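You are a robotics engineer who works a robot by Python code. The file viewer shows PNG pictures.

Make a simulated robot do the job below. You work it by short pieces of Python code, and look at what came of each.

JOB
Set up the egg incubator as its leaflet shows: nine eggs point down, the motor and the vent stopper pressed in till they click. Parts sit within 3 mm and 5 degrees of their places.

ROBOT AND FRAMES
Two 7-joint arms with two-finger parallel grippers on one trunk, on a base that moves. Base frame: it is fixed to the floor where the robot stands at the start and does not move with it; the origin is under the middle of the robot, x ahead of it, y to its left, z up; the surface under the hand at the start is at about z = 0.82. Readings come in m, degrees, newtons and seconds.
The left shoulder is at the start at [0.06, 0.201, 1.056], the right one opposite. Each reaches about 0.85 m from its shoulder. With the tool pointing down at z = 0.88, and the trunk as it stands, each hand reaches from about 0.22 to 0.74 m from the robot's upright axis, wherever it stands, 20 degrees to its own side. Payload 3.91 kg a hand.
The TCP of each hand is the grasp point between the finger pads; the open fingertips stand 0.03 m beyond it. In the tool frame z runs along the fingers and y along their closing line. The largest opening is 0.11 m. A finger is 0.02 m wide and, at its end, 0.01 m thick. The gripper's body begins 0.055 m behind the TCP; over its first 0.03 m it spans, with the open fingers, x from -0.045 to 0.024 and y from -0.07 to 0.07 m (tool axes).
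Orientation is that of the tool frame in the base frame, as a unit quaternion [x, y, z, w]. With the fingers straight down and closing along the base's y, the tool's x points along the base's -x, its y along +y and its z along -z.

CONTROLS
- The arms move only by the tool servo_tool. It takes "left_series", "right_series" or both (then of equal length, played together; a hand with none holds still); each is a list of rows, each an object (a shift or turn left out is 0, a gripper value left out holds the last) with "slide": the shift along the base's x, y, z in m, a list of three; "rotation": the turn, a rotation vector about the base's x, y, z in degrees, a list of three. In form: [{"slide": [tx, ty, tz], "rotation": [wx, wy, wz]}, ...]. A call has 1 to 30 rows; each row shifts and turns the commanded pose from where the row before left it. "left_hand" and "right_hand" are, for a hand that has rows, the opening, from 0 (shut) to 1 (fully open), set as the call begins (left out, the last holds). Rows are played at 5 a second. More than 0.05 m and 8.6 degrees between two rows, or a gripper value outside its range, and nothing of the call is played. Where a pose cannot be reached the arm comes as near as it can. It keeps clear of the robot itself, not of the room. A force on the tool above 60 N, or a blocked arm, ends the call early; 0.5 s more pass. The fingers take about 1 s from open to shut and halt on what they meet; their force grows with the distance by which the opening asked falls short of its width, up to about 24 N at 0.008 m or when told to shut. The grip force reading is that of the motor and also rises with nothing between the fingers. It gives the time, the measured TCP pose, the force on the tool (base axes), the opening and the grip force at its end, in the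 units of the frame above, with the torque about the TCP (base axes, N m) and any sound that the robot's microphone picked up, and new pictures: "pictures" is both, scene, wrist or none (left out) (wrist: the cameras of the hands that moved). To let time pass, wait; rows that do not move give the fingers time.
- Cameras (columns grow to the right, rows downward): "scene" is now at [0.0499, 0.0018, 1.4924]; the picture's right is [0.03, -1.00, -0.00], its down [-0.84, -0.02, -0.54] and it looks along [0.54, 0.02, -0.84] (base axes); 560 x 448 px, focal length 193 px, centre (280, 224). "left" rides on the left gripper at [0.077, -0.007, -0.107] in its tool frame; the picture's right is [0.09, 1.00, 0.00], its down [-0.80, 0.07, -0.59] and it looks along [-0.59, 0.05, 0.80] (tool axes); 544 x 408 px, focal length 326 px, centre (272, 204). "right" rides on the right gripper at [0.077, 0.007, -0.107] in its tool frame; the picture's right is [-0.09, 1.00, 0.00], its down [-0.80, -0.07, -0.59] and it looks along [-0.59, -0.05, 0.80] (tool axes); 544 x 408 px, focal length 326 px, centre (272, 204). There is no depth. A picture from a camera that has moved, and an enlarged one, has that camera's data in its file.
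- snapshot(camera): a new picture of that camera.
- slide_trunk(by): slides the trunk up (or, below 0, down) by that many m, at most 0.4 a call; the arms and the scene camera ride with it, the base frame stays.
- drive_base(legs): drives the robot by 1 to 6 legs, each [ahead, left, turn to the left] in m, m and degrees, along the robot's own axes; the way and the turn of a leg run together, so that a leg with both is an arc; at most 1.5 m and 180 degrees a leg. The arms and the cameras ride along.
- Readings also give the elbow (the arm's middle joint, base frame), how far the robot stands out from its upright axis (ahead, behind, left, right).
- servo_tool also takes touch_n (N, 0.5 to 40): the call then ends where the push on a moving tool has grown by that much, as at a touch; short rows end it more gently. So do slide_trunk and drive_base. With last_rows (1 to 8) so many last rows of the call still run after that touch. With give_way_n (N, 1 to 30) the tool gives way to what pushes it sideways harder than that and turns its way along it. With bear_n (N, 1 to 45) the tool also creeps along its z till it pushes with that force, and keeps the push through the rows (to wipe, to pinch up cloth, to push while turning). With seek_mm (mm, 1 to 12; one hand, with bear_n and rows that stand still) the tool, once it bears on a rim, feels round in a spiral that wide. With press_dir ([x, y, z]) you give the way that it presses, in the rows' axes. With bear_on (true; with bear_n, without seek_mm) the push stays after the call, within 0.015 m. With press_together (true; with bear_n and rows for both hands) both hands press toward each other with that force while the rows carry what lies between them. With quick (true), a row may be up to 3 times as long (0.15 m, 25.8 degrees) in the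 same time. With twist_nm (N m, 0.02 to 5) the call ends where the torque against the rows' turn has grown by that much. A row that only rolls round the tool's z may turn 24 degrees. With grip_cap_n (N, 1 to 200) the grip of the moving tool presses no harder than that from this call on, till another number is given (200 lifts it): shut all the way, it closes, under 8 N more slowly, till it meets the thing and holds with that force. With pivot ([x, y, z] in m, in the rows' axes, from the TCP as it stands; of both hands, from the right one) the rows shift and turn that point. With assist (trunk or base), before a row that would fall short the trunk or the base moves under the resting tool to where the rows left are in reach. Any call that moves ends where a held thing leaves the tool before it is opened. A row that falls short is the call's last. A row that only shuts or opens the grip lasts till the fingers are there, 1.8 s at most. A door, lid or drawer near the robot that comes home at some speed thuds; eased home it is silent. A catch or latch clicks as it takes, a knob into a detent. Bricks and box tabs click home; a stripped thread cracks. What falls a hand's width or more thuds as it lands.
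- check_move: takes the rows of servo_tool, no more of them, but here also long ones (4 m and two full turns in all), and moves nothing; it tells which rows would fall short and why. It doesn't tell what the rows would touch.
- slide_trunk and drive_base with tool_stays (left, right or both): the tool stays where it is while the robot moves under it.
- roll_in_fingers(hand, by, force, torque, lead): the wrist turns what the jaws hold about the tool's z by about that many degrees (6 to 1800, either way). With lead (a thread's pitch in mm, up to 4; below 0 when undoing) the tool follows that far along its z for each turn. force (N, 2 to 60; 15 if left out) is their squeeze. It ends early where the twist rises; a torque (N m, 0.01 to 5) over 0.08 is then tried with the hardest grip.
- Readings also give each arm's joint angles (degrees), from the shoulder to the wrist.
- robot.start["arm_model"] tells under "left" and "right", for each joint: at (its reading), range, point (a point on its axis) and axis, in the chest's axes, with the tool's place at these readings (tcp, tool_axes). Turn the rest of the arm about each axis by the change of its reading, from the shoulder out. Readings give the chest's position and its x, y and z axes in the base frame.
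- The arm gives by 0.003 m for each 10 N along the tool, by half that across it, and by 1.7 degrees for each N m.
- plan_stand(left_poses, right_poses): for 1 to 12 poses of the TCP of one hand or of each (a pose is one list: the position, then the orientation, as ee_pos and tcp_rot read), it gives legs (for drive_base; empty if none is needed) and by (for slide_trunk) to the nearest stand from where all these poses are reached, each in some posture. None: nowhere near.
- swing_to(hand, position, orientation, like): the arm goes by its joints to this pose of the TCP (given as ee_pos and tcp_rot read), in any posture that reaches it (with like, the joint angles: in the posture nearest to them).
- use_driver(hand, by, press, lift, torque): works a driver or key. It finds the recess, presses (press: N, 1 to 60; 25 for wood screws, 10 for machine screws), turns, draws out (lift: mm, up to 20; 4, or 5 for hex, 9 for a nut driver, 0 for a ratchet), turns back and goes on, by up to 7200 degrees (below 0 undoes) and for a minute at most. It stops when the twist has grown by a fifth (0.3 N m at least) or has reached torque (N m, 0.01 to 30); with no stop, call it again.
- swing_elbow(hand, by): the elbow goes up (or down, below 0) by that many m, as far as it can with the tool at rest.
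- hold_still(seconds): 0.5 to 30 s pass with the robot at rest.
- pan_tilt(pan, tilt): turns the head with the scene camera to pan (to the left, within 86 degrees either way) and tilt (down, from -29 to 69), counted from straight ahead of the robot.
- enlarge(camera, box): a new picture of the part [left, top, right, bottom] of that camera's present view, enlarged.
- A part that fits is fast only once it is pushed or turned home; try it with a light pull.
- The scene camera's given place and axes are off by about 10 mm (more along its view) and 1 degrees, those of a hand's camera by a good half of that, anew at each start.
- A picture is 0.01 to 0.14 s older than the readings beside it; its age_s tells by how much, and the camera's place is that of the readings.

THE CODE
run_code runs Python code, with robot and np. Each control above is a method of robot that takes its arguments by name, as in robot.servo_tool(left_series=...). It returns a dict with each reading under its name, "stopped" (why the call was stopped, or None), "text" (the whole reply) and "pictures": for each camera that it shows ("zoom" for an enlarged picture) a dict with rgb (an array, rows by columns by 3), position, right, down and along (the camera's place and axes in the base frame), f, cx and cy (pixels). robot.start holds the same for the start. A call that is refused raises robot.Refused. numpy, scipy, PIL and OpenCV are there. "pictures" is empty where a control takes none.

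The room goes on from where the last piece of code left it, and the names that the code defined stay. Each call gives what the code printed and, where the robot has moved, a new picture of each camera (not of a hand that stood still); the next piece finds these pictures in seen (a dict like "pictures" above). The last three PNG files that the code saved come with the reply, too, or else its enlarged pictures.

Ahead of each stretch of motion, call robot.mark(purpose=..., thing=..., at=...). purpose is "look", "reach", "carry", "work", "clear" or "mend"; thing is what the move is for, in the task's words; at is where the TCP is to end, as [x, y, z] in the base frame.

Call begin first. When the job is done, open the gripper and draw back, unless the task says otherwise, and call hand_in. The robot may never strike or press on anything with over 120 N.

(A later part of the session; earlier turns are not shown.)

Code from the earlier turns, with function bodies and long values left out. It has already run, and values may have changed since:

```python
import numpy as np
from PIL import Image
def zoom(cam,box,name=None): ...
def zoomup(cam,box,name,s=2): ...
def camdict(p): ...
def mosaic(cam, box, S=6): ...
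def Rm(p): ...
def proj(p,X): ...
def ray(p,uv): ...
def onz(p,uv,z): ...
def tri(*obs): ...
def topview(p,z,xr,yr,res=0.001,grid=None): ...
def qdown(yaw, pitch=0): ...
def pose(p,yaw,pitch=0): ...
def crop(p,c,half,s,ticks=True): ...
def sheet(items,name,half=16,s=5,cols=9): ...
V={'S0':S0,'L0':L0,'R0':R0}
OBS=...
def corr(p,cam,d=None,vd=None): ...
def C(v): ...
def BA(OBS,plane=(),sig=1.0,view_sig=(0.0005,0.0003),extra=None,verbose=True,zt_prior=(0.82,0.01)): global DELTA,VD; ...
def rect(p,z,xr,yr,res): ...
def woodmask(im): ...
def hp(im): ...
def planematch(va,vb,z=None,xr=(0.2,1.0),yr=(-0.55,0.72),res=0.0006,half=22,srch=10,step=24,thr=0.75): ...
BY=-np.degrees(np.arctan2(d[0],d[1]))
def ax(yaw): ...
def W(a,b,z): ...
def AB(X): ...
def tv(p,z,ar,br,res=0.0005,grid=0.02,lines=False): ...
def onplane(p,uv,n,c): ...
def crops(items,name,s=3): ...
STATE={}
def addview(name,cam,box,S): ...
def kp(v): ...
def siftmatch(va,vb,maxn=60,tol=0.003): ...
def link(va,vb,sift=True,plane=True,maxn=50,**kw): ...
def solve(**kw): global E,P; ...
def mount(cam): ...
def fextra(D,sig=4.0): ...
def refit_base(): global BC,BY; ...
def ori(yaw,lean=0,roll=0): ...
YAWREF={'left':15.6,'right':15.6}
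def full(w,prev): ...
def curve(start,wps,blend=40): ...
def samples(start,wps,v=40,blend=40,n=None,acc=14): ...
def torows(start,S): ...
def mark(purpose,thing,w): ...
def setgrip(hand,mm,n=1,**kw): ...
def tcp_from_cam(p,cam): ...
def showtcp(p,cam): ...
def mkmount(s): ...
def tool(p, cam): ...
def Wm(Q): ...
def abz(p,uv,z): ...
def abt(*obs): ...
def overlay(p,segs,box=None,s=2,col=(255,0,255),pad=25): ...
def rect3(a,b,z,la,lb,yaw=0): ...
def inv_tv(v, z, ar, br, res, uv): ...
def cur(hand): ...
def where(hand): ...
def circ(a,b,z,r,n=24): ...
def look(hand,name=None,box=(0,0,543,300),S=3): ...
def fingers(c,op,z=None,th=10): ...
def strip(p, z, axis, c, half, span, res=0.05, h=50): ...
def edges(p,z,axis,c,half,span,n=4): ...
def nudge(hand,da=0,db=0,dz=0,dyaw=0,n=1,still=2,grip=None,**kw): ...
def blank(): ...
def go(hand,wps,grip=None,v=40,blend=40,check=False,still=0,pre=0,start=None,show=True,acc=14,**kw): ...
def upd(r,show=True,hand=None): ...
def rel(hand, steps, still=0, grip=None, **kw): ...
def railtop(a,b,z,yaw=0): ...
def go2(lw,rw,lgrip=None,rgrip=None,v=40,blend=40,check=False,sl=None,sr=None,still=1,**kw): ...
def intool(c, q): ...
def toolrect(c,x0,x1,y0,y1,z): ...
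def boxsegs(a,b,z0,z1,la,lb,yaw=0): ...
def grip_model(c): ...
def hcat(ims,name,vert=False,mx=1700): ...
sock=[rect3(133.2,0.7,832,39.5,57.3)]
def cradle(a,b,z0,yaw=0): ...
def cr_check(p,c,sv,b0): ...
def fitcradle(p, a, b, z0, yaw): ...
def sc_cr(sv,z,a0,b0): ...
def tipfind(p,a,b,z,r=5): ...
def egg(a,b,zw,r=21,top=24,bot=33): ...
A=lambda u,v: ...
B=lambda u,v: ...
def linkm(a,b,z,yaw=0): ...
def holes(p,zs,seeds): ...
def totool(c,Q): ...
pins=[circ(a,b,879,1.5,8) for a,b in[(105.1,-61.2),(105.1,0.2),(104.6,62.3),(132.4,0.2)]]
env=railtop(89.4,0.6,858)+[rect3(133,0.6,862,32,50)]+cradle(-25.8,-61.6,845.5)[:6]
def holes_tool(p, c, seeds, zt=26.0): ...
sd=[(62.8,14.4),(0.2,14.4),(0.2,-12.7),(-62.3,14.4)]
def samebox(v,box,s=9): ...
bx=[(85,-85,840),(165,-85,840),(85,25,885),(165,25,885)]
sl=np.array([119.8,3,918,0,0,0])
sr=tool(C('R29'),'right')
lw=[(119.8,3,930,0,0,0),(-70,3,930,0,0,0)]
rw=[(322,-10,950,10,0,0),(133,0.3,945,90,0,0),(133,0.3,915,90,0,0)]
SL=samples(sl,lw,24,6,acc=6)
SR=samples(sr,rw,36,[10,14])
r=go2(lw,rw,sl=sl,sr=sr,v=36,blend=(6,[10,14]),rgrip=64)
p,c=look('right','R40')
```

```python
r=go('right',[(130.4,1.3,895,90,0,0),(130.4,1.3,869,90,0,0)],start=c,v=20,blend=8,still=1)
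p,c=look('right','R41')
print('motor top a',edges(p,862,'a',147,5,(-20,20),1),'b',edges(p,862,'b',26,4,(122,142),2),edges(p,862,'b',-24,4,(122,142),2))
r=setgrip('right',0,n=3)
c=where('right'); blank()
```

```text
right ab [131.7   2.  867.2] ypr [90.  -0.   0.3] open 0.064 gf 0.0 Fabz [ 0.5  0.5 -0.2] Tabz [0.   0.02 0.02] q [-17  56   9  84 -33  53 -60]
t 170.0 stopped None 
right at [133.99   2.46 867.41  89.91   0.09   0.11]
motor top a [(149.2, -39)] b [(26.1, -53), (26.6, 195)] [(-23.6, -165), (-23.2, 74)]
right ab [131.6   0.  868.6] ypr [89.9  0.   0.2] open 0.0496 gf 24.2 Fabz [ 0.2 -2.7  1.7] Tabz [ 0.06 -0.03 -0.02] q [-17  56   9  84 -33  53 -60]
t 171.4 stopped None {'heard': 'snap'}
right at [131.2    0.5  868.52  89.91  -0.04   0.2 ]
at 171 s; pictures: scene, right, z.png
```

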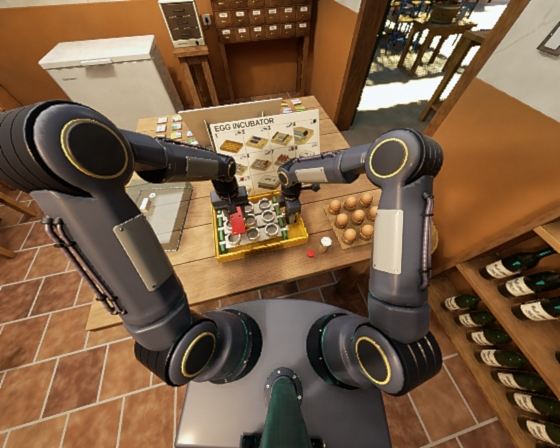

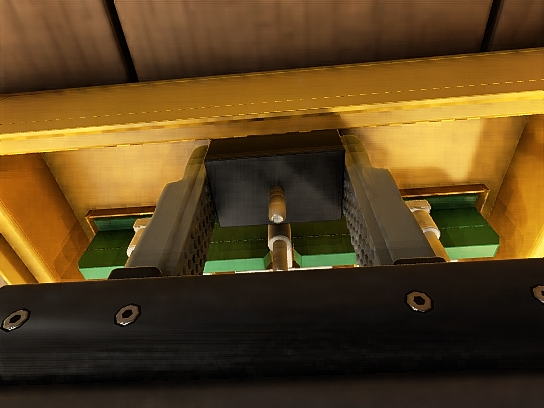

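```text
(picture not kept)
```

```python
mark('work','motor',(133,0.3,868))
r=rel('right',[(0,-0.4,-1.5)]+[(0,0,-1.5)]*6,touch_n=20)
print(STATE['right_wrist_force'])
c=where('right')
```

```text
right ab [131.6   0.1 868.6] ypr [89.9  0.   0.2] open 0.0496 gf 24.4 Fabz [ 1.  -3.7  3.7] Tabz [ 0.04 -0.04  0.  ] q [-17  56   9  84 -33  53 -60]
t 173.4 stopped stopped in row 7 (right hand): the force on the tool changed by as much as was asked; the commanded pose now lies on the row's line, as far along as the tool got 
[-3.8, 0.0, 3.7]
right at [131.19   0.53 868.54  89.89  -0.03   0.19]
at 173 s; pictures: scene
```

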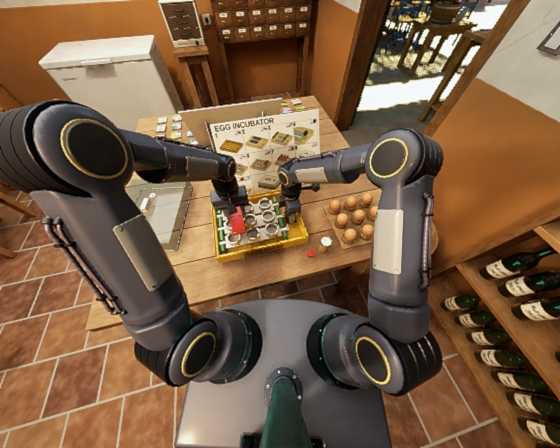

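```python
r=rel('right',[(0.1,-0.7,1.0)],still=2)
for i in range(5):
    F=np.array(r['right_mean force']); ea,eb=ax(BY)
    if r.get('heard') or F[2]<-4.5: break
    r=rel('right',[(float(np.clip(F@ea/8,-.3,.3)),float(np.clip(F@eb/8,-.3,.3)),0.7)],still=2)
c=where('right')
```

```text
right ab [131.6   0.  868.6] ypr [89.9 -0.   0.3] open 0.0496 gf 23.9 Fabz [-1.4 -2.1  0.1] Tabz [ 0.05  0.   -0.01] q [-17  56   9  84 -33  53 -60]
t 174.0 stopped None 
right ab [131.6   0.  868.6] ypr [89.9 -0.   0.3] open 0.0496 gf 24.1 Fabz [-2.  -1.4 -2.5] Tabz [ 0.09 -0.03  0.01] q [-17  56   9  84 -33  53 -60]
t 174.7 stopped None 
right ab [131.6   0.  868.6] ypr [89.9 -0.   0.3] open 0.0496 gf 24.5 Fabz [-2.   0.6 -3. ] Tabz [ 0.04  0.03 -0.03] q [-17  56   9  84 -33  53 -60]
t 175.4 stopped None 
right ab [131.6   0.  868.6] ypr [89.9  0.   0.2] open 0.0496 gf 23.9 Fabz [-0.9 -2.  -5.7] Tabz [ 0.08  0.04 -0.01] q [-17  56   9  84 -33  53 -60]
t 176.1 stopped None 
right at [131.17   0.53 868.55  89.9   -0.02   0.19]
at 176 s; pictures: scene
```

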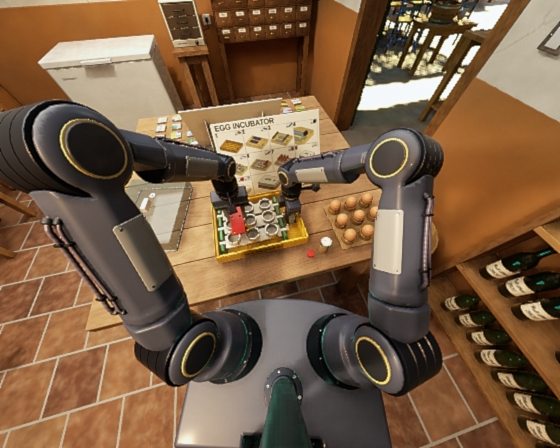

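```python
mark('clear','motor',(322,-10,930))
r=rel('right',[(0,0,-1.5)],still=2,grip=62)
c0=np.array([133,0.4,868.6,90,0,0])
r=go('right',[(133,0.4,945,90,0,0),(321,-11,945,0,0,0),(321,-11,925,0,0,0)],start=c0,v=44,blend=[22,10],still=1)
addview('S42','scene',[250,170,330,250],6); s=C('S42')
print([tipfind(s,105,b,879,3).tolist() for b in(62.3,0.2,-61.4)],tipfind(s,132.3,0.2,879,3))
p,c=look('right','R42')
overlay(s,pins+env[:5],s=2,box=(130,80,400,370)).save('a.png')
```

```text
right ab [131.9   0.3 870.6] ypr [89.9  0.   0.3] open 0.0616 gf 0.0 Fabz [ 0.1 -0.1  0.2] Tabz [-0.   -0.02 -0.01] q [-17  56   9  84 -33  54 -61]
t 177.2 stopped None {'heard': 'pop'}
right ab [319.  -11.9 925.2] ypr [0.2 0.1 0.1] open 0.0616 gf 0.0 Fabz [-0.5  1.5 -0.4] Tabz [ 0.01 -0.03 -0.01] q [-10  43 -10  82 -16  57  -5]
t 181.4 stopped None 
[[104.6, 62.7, 879.0], [105.3, 0.6, 879.0], [105.0, -60.8, 879.0]] [132.5   1.1 879. ]
right at [318.95 -12.42 925.58   0.43   0.07   0.13]
at 181 s; pictures: scene, right, a.png
```

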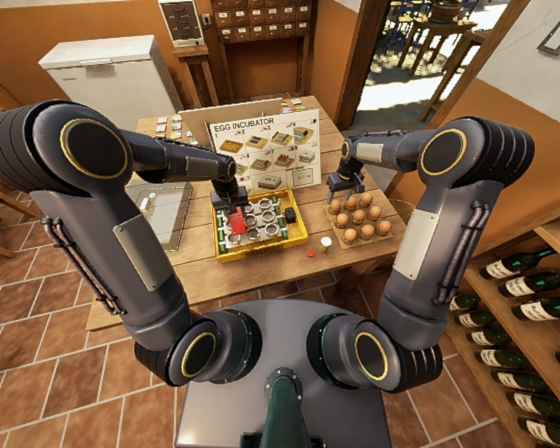

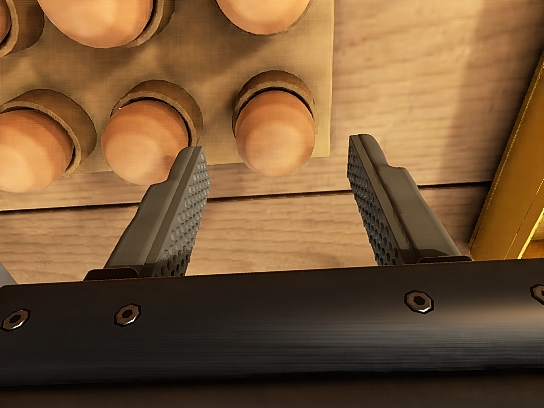

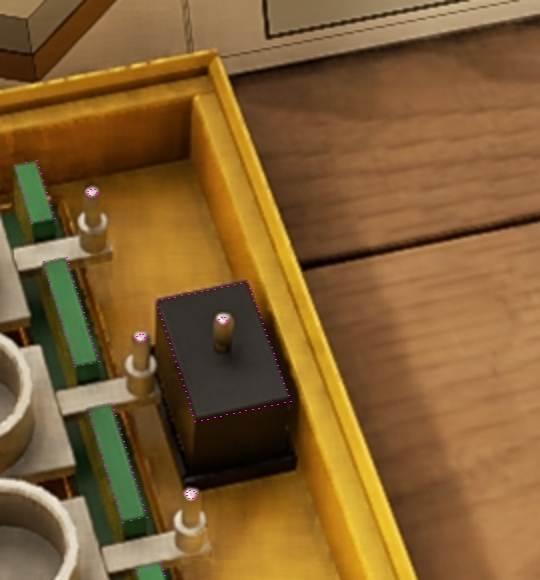

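```python
mark('mend','motor',(133,0.6,868))
r=go('right',[(320,-11,945,5,0,0),(132.6,0.6,945,90,0,0),(132.6,0.6,895,90,0,0)],start=(320,-11.6,925.3,0.3,0,0),v=44,blend=[10,22],still=1)
p,c=look('right','R43')
def motor_in(p):
    a1=edges(p,862,'a',148,5,(-20,20),1)[0][0]; b1=[e for e in edges(p,862,'b',25.5,4,(122,142),2)]; b2=[e for e in edges(p,862,'b',-24.5,4,(122,142),2)]
    print('motor edges',a1,b1,b2); return a1-16,(np.mean([e[0] for e in b1])+np.mean([e[0] for e in b2]))/2
ma,mb_=motor_in(p); print(ma,mb_)
r=go('right',[(ma,mb_,882,90,0,0),(ma,mb_,869,90,0,0)],start=c,v=14,blend=4,still=1)
p,c=look('right','R44'); ma,mb_=motor_in(p); print(ma-c[0],mb_-c[1]); blank()
```

```text
right ab [130.9   2.1 895.1] ypr [89.6  0.1  0.4] open 0.0616 gf 0.0 Fabz [ 0.2 -0.   0.3] Tabz [-0.03  0.    0.01] q [-17  54  10  83 -32  57 -61]
t 184.8 stopped None 
right at [130.83   2.32 894.19  89.61   0.02   0.4 ]
motor edges 146.8 [(26.3, 295)] [(-24.2, -275), (-23.7, 66)]
130.8 1.1750000000000007
right ab [131.8  -0.  870.8] ypr [90.2 -0.2 -0.1] open 0.0616 gf 0.0 Fabz [-0.6  0.9  0.4] Tabz [ 0.02 -0.    0.  ] q [-16  56   9  85 -33  53 -60]
t 185.8 stopped None 
right at [130.88   0.24 869.72  90.15   0.22  -0.19]
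motor edges 146.2 [(26.0, 147), (28.5, 52)] [(-27.9, -60), (-24.8, -214)]
-0.6779611025716008 0.21031117920082312
at 186 s; pictures: scene, right, z.png
```

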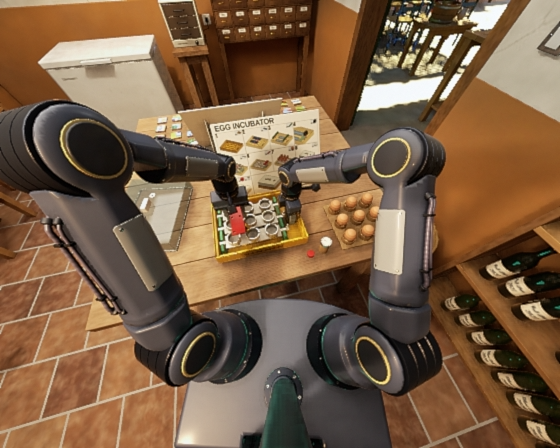

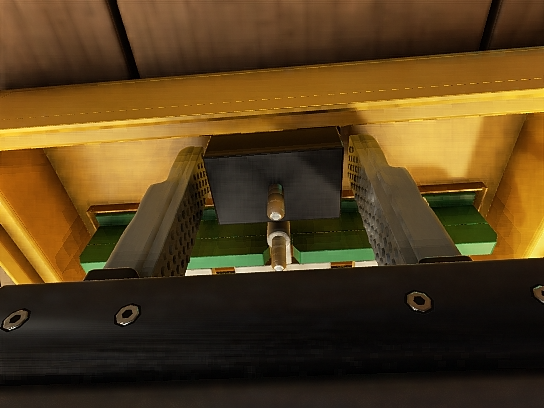

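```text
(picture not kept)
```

```python
r=setgrip('right',0,n=2,grip_cap_n=7)
print(r.get('heard'))
r=setgrip('right',0,n=2,grip_cap_n=200)
if not r.get('heard'):
    r=rel('right',[(0,0,2),(0,0,4),(0,0,3)],still=1,touch_n=8)
p,c=look('right','R45'); addview('S45','scene',[250,170,330,250],6)
Image.fromarray(p['rgb']).crop((500,300,1200,800)).save('a.png')
```

```text
right ab [131.6   0.1 871.1] ypr [90.2 -0.1 -0.1] open 0.0499 gf 6.9 Fabz [-0.  -0.1  0.2] Tabz [-0.    0.01  0.  ] q [-16  56   9  85 -33  53 -60]
t 187.6 stopped None 
None
right ab [131.9  -0.1 871.2] ypr [90.2 -0.1 -0.2] open 0.0498 gf 23.6 Fabz [ 0.  -0.1  0.2] Tabz [-0.03  0.06  0.  ] q [-17  56   9  85 -34  53 -60]
t 188.3 stopped None 
right ab [132.2  -0.9 877.6] ypr [90.2 -0.1 -0.2] open 0.0498 gf 23.2 Fabz [ 0.4 -0.3 -1.4] Tabz [-0.02 -0.01  0.02] q [-17  55  10  85 -33  54 -61]
t 189.3 stopped None 
right at [132.74   1.01 877.71  90.03   0.06  -0.29]
at 189 s; pictures: scene, right, a.png
```

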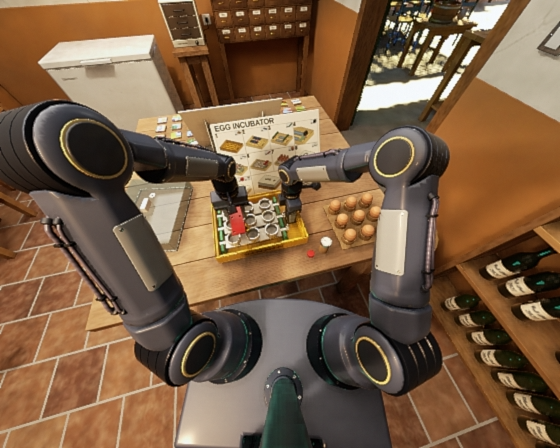

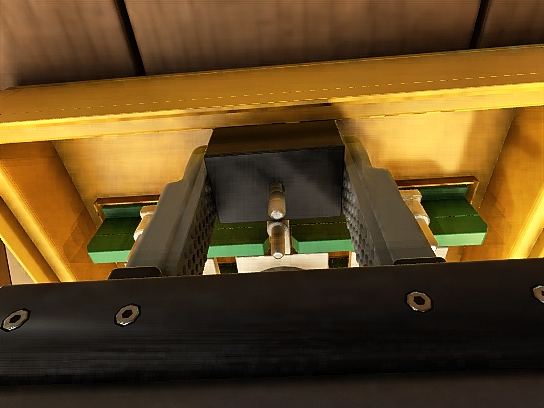

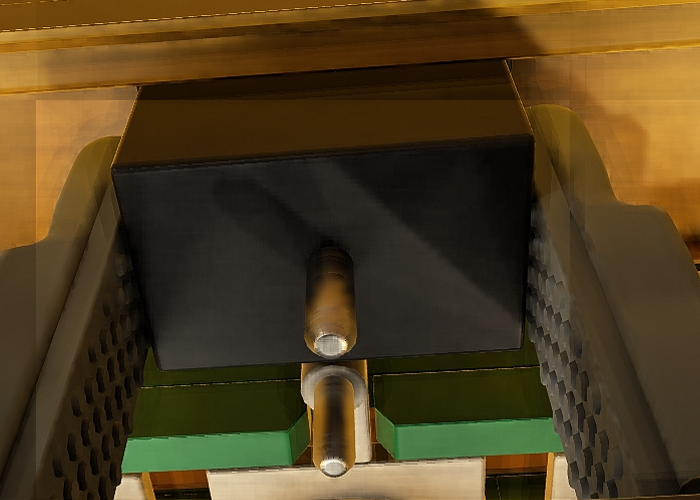

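```python
mark('work','motor',(133,0.3,869.5))
r=rel('right',[(0,-0.3,-3),(0,0,-3),(0,0,-2)]+[(0,0,-1.2)]*9,touch_n=25)
print(STATE['right_wrist_force'])
c=where('right')
r=upd(robot.hold_still(seconds=0.5),True,'right')
```

```text
right ab [130.8  -0.1 868.9] ypr [90.2 -0.1 -0.2] open 0.0498 gf 23.2 Fabz [ 0.6 -0.2 21.7] Tabz [-0.33 -0.03  0.05] q [-16  56   9  84 -34  53 -60]
t 192.0 stopped None {'heard': 'snap'}
[-0.3, -0.5, 21.7]
right at [131.15   0.61 869.83  90.02   0.09  -0.13]
right ab [130.8   0.  868.9] ypr [90.2 -0.1 -0.2] open 0.0498 gf 24.2 Fabz [ 0.7  0.6 20.4] Tabz [-0.28 -0.03  0.06] q [-16  56   9  84 -34  53 -60]
t 192.5 stopped None
at 193 s; pictures: scene, right
```

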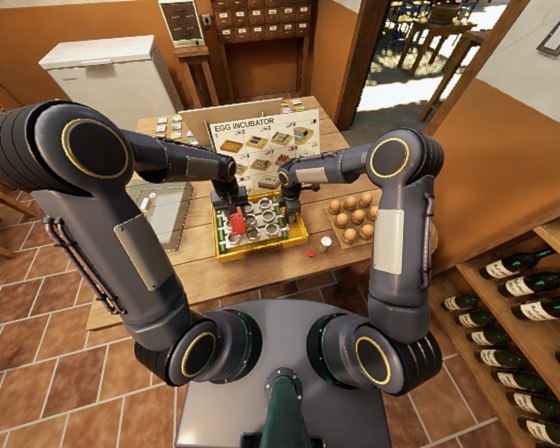

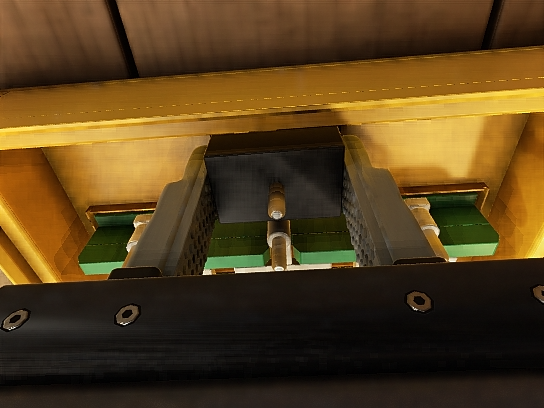

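```python
r=rel('right',[(0,0,4),(0,0,3.5)],still=2)
for i in range(6):
    F=np.array(r['right_mean force'])
    if r.get('heard') or F[2]<-3.3: break
    dz=float(np.clip((F[2]+4.2)/4.0,0.3,1.2))
    r=rel('right',[(float(np.clip(F@ea/10,-.25,.25)),float(np.clip(F@eb/10,-.25,.25)),dz)],still=2)
if not r.get('heard'):
    r=rel('right',[(0,0,-1.7)],still=2)
```

```text
right ab [130.8  -0.1 868.9] ypr [90.2 -0.1 -0.2] open 0.0498 gf 23.5 Fabz [-0.7  3.1  3.1] Tabz [-0.08  0.07 -0.01] q [-16  56   9  85 -34  53 -60]
t 193.4 stopped None 
right ab [130.8  -0.1 868.9] ypr [90.2 -0.1 -0.2] open 0.0498 gf 23.5 Fabz [-1.7  2.5 -0.4] Tabz [-0.1   0.07  0.01] q [-16  56   9  85 -34  53 -60]
t 194.1 stopped None 
right ab [130.8  -0.1 868.9] ypr [90.2 -0.  -0.2] open 0.0498 gf 22.8 Fabz [-1.8  1.8 -2.7] Tabz [-0.04  0.03 -0.01] q [-16  56   9  85 -34  53 -60]
t 194.8 stopped None 
right ab [130.8  -0.1 868.9] ypr [90.2 -0.  -0.2] open 0.0498 gf 23.4 Fabz [-1.7  1.9 -3. ] Tabz [-0.07  0.05  0.04] q [-16  56   9  85 -34  53 -60]
t 195.5 stopped None 
right ab [130.8   0.  868.9] ypr [90.2 -0.  -0.2] open 0.0498 gf 23.2 Fabz [ 0.1  1.4 -5.7] Tabz [ 0.    0.06 -0.01] q [-17  56   9  85 -34  53 -60]
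t 196.2 stopped None 
right ab [130.8   0.  868.9] ypr [90.2 -0.  -0.2] open 0.0498 gf 23.5 Fabz [ 1.8  0.6 -1.3] Tabz [-0.08  0.05  0.03] q [-17  56   9  85 -34  53 -60]
t 196.9 stopped None
at 197 s; pictures: scene
```

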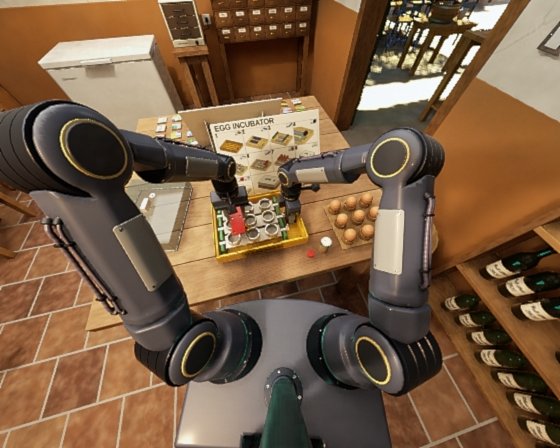

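```python
mark('clear','motor',(321,-11,925))
r=rel('right',[(0.15,0.1,-1.3)],still=2,grip_cap_n=7)
if not r.get('heard'):
    r=setgrip('right',62,n=2)
print(r.get('heard'))
```

```text
right ab [130.8   0.  868.9] ypr [90.2 -0.  -0.2] open 0.0499 gf 7.4 Fabz [ 1.7 -0.1  2. ] Tabz [-0.   -0.02  0.03] q [-17  56   9  84 -33  53 -60]
t 197.6 stopped None 
right ab [129.4  -0.3 867.4] ypr [90.1 -0.2 -0.5] open 0.0619 gf 0.0 Fabz [0.5 0.3 0.3] Tabz [-0.   -0.02  0.03] q [-17  56   9  85 -34  53 -60]
t 198.6 stopped None 
None
at 199 s; pictures: scene, right
```

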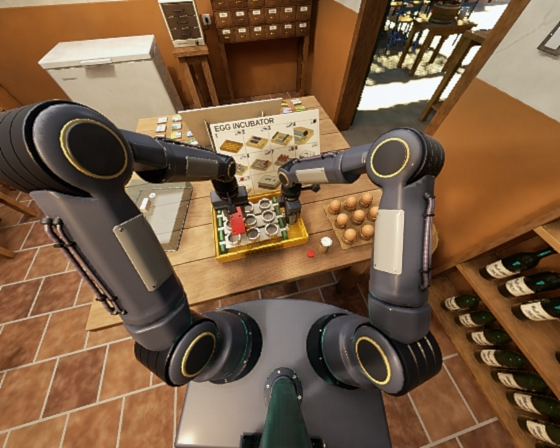

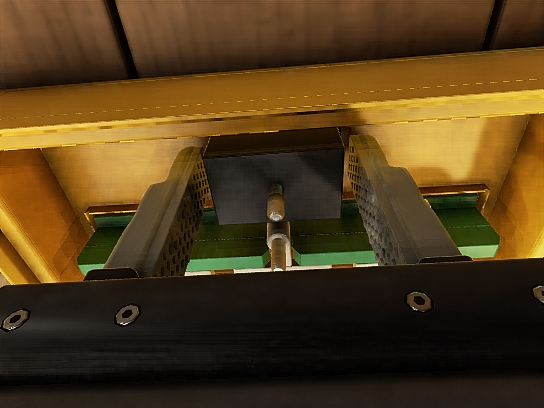

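```python
c0=np.array([132.2,0.4,868,90.1,0,0])
r=go('right',[(132.2,0.4,945,90,0,0),(321,-11,945,0,0,0),(321,-11,925,0,0,0)],start=c0,v=44,blend=[22,10],still=1)
addview('S46','scene',[250,170,330,250],6); s=C('S46')
print([tipfind(s,105,b,879,3).tolist() for b in(62.3,0.2,-61.4)],tipfind(s,132.3,0.2,879,3))
s=C('S32');print('before',[tipfind(s,105,b,879,3).tolist() for b in(62.3,0.2,-61.4)],tipfind(s,132.3,0.2,879,3))
print(STATE['left_opening'],STATE['left_grip_force'])
pl,cl=look('left','L46'); print(holes_tool(pl,cl,sd,24.7))
p,c=look('right','R46'); blank()
```

```text
right ab [319.1 -12.8 924.6] ypr [-0.2  0.1 -0.4] open 0.0619 gf 0.1 Fabz [ 0.6  0.3 -0.4] Tabz [0.02 0.01 0.01] q [-10  43 -10  82 -16  57  -4]
t 202.2 stopped None 
[[104.6, 62.6, 879.0], [105.3, 0.6, 879.0], [105.1, -61.0, 879.0]] [132.2  -0.1 879. ]
before [[104.4, 62.4, 879.0], [105.0, 0.3, 879.0], [105.1, -61.0, 879.0]] [132.1  -0.2 879. ]
0.0442 23.8
left at [-69.79   2.58 929.42   0.01   0.2    0.38]
[[ 63.59  14.24   8.53]
 [  0.2   17.75  15.79]
 [  1.45 -12.74   8.6 ]
 [-60.65  14.38   8.62]]
right at [318.44 -11.82 924.87  -0.11  -0.12  -0.24]
at 202 s; pictures: scene, right, z.png
```

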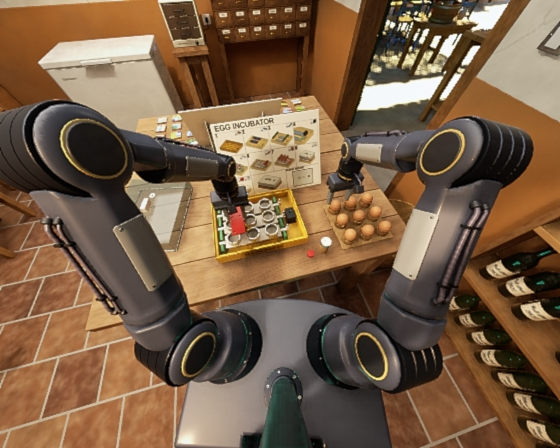

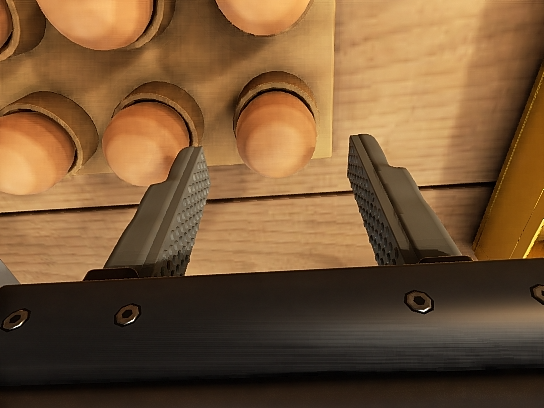

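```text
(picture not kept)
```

```python
mark('carry','link',(119.8,2,896.5))
r=go('left',[(119.8,2.3,928,0,0,0),(119.8,2.3,913,0,0,0)],start=(-70,3.7,930,0,0.1,0.35),v=30,blend=7,acc=7,still=2)
def pincheck(zpin=879):
    z=corr(zoom('left',[282,10,372,78]),'left'); c=tool(z,'left'); print(c.round(2))
    z2=corr(zoom('left',[228,150,318,218]),'left')
    hole=intool(c,[(63.5,14.25,24.7),(1.43,14.35,24.7),(1.43,-12.74,24.7)])
    hcat([overlay(z,[circ(hole[0,0],hole[0,1],zpin,1.5,12)],box=(150,90,390,330),s=2),overlay(z2,[circ(h[0],h[1],zpin,1.5,12) for h in hole[1:]],box=(20,70,544,310),s=2)],'a.png'); return c
c=pincheck()
```

```text
left ab [119.7   2.9 913.1] ypr [0.  0.1 0.2] open 0.0442 gf 24.1 Fabz [-0.4  0.4 -0.8] Tabz [ 0.01 -0.02  0.  ] q [-32  52 -10  82 -12  55  49]
t 204.8 stopped None 
[119.88   2.44 913.54  -0.07   0.02   0.05]
at 205 s; pictures: scene, left, a.png
```

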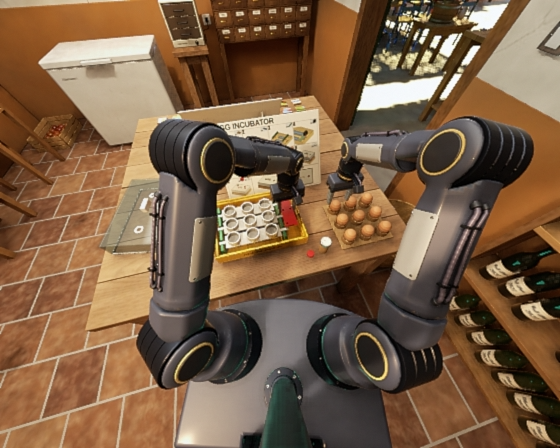

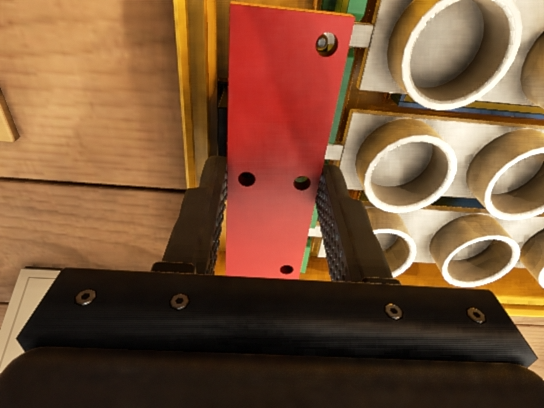

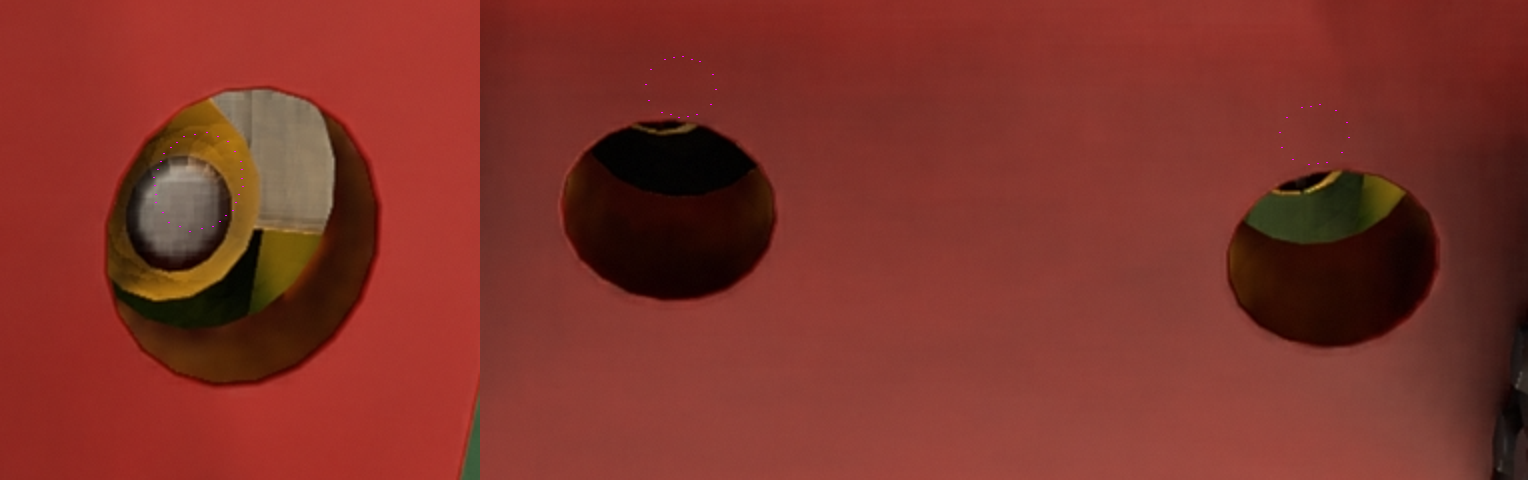

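```python
r=rel('left',[(0.7,0.1,-2),(0,0,-3),(0,0,-3),(0,0,-2)],still=1,touch_n=2)
c=pincheck()
```

```text
left ab [122.8   3.4 903.3] ypr [0.  0.1 0.2] open 0.0442 gf 24.3 Fabz [ 1.5  0.1 -1.1] Tabz [0.   0.   0.01] q [-32  54 -10  82 -12  54  49]
t 206.1 stopped None 
[120.8    3.48 902.65   0.09  -0.05   0.15]
at 206 s; pictures: scene, left, a.png
```

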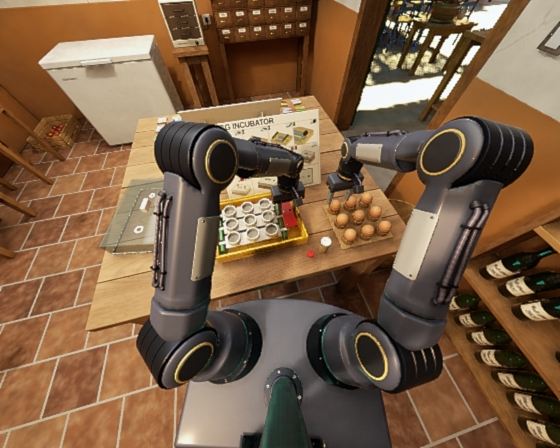

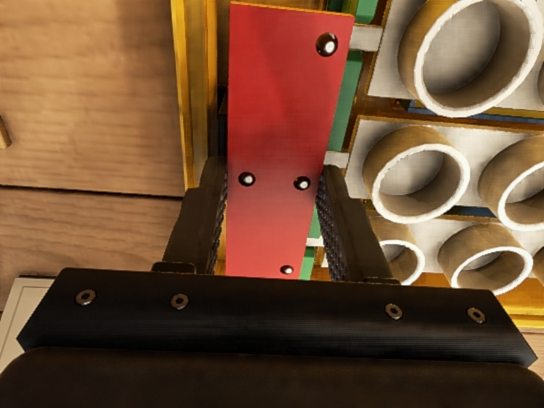

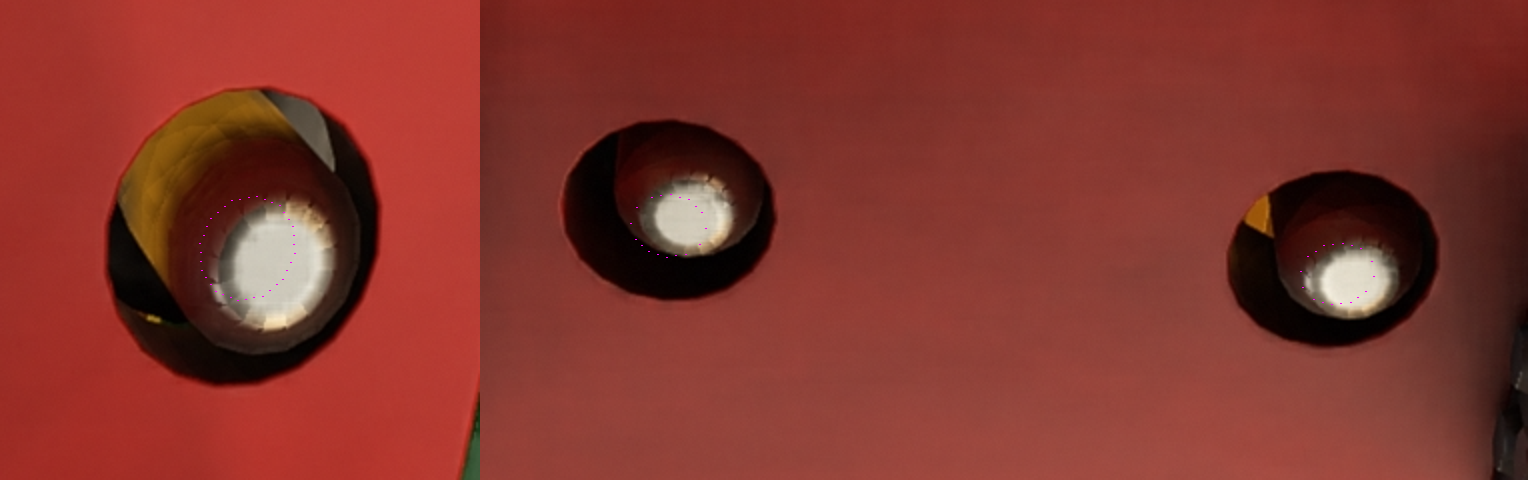

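```python
r=rel('left',[(-0.6,-0.4,-2.5),(0,0,-2.7)],still=1,touch_n=2)
c=pincheck()
```

```text
left ab [121.    2.9 898.1] ypr [0.  0.1 0.2] open 0.0442 gf 23.9 Fabz [ 0.4  0.1 -0.5] Tabz [ 0.03  0.01 -0.01] q [-32  54 -10  82 -12  53  49]
t 207.2 stopped None 
[120.44   2.12 898.08  -0.09  -0.03   0.13]
at 207 s; pictures: scene, left, a.png
```

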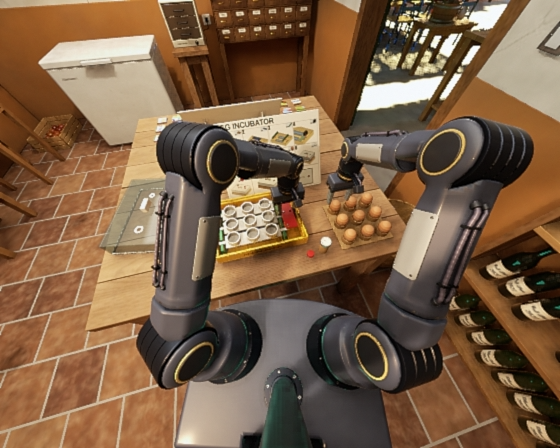

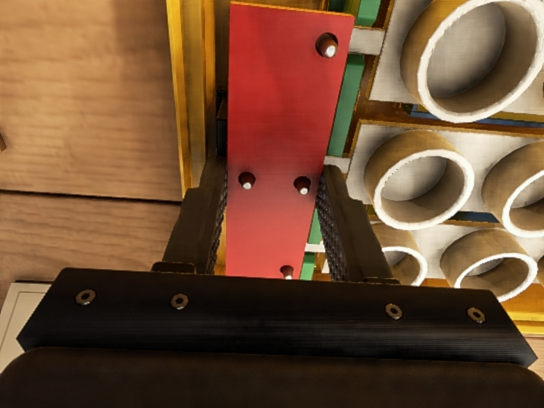

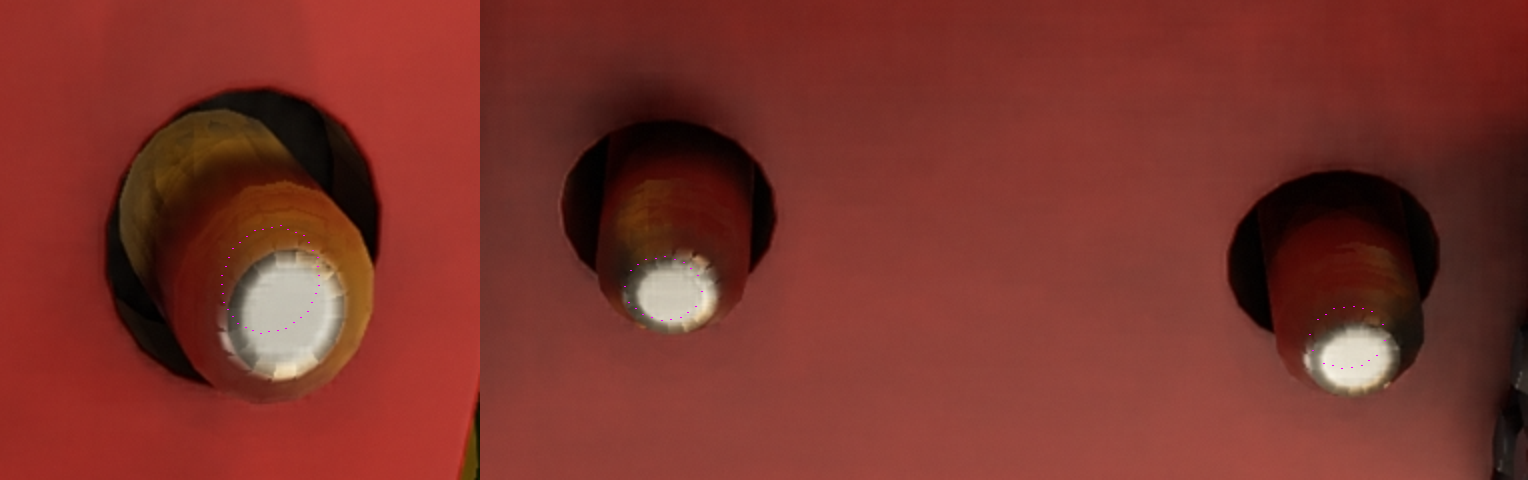

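```python
r=rel('left',[(0,0,-1.3)],still=2)
mark('clear','link',(120,2,945))
r=setgrip('left',51,n=2)
p,c=look('left','L47'); addview('S47','scene',[250,170,330,250],6); s=C('S47')
print([tipfind(s,105,b,879,3).tolist() for b in(0.2,-61.4)],tipfind(s,132.3,0.2,879,3))
hcat([Image.fromarray(p['rgb']).crop((500,0,1300,850)),Image.fromarray(V['S47']['rgb']).crop((130,80,400,370)).resize((810,870),Image.BICUBIC)],'a.png',mx=1100)
```

```text
left ab [119.6   3.  897.6] ypr [0.  0.1 0.2] open 0.0442 gf 23.7 Fabz [-0.4 -0.4 -0.4] Tabz [ 0.01  0.02 -0.02] q [-31  54 -10  83 -12  53  49]
t 207.9 stopped None 
left ab [120.1   2.9 897.9] ypr [0.  0.1 0.2] open 0.0511 gf 0.1 Fabz [ 0.2 -0.1 -0.1] Tabz [-0.    0.01  0.01] q [-31  54 -10  82 -12  53  49]
t 208.9 stopped None 
left at [119.92   0.94 897.05  -0.02  -0.05   0.19]
[[105.0, 0.7, 879.0], [105.0, -61.1, 879.0]] [131.9  -0.  879. ]
at 209 s; pictures: scene, left, a.png
```

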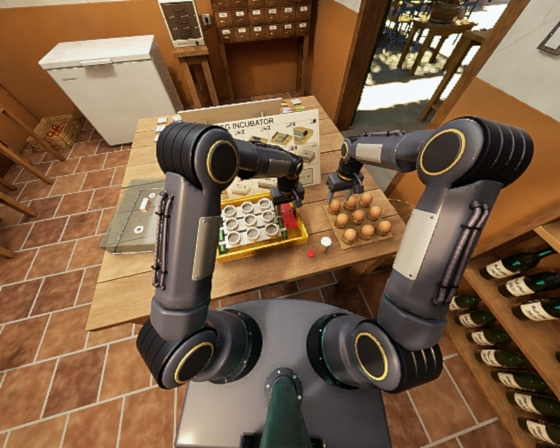

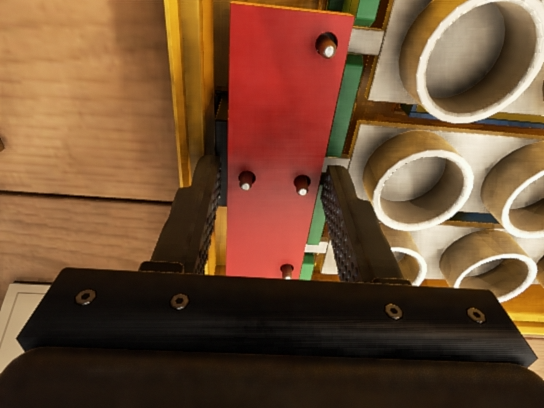

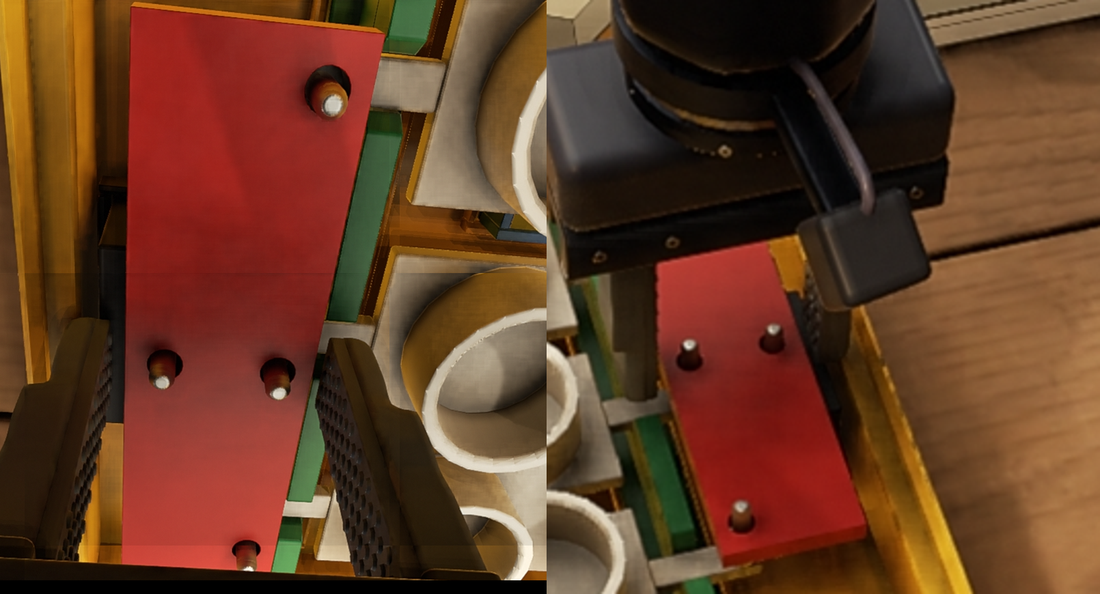

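```python
mark('reach','lid',(-399.3,142.8,922))
wp=[(120,2,960,0,0,0),(-300,60,975,-8,0,0),(-399.3,142.8,975,-10.9,0,0),(-399.3,142.8,955,-10.9,0,0)]
c0=np.array([120,2.2,897.3,0,0,0]); S=samples(c0,wp,45,[25,50,10]); rows=torows(c0,S)
r=upd(robot.servo_tool(left_series=rows[:3]),False); print(r.get('heard'))
r=upd(robot.servo_tool(left_series=rows[3:]+[{'slide':[0,0,0]}],left_hand=36/110),True,'left'); YAWREF['left']=-11
pl,cl=look('left','L48'); addview('S48','scene',[90,150,420,320],6)
link('R46','S17',sift=False,srch=14,step=14,half=16,maxn=25); link('R46','R3',sift=False,srch=14,step=14,half=16,maxn=25); link('S48','S17',sift=False,srch=14,step=14,half=16,maxn=25); link('L48','S17',sift=False,srch=14,step=14,half=16,maxn=25)
P,E=BA(OBS,plane=('railRFR','railLFR'),extra=fextra,sig=0.5,view_sig=(0.0015,0.0008),verbose=False)
def eggm(a,b,zw,r=20.7,top=23,bot=33):
    return [circ(a,b,zw,r)]+[circ(a,b,zw+top*s_,r*np.sqrt(1-s_*s_)) for s_ in(0.45,0.8,0.95)]+[circ(a,b,zw-bot*s_,r*np.sqrt(1-s_*s_)) for s_ in(0.35,)]
EG=[(a,b) for b in(-8.5,-79,-149.5) for a in(320.5,391,461.5)]
m=sum([eggm(a,b,856)+[circ(a,b,843,24)] for a,b in EG],[])
hcat([overlay(C('R46'),m,box=(0,0,1050,640),s=0.9),overlay(C('R17'),m,box=(200,100,1200,800),s=0.8)],'a.png')
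overlay(C('S48'),m,s=2).save('b.png')
```

```text
None
left ab [-398.7  142.7  954.3] ypr [-11.1  -0.   -0.1] open 0.0361 gf 0.0 Fabz [ 0.8  0.  -1.2] Tabz [ 0.02  0.03 -0.01] q [ 25  38 -15  62  -7  68 -29]
t 214.0 stopped None 
left at [-399.35  141.79  952.19  -10.95    0.16   -0.14]
R46 S17 25 0 | R46 R3 8 0 | S48 S17 25 0 | L48 S17 17 0 |
at 214 s; pictures: scene, left, a.png, b.png
```

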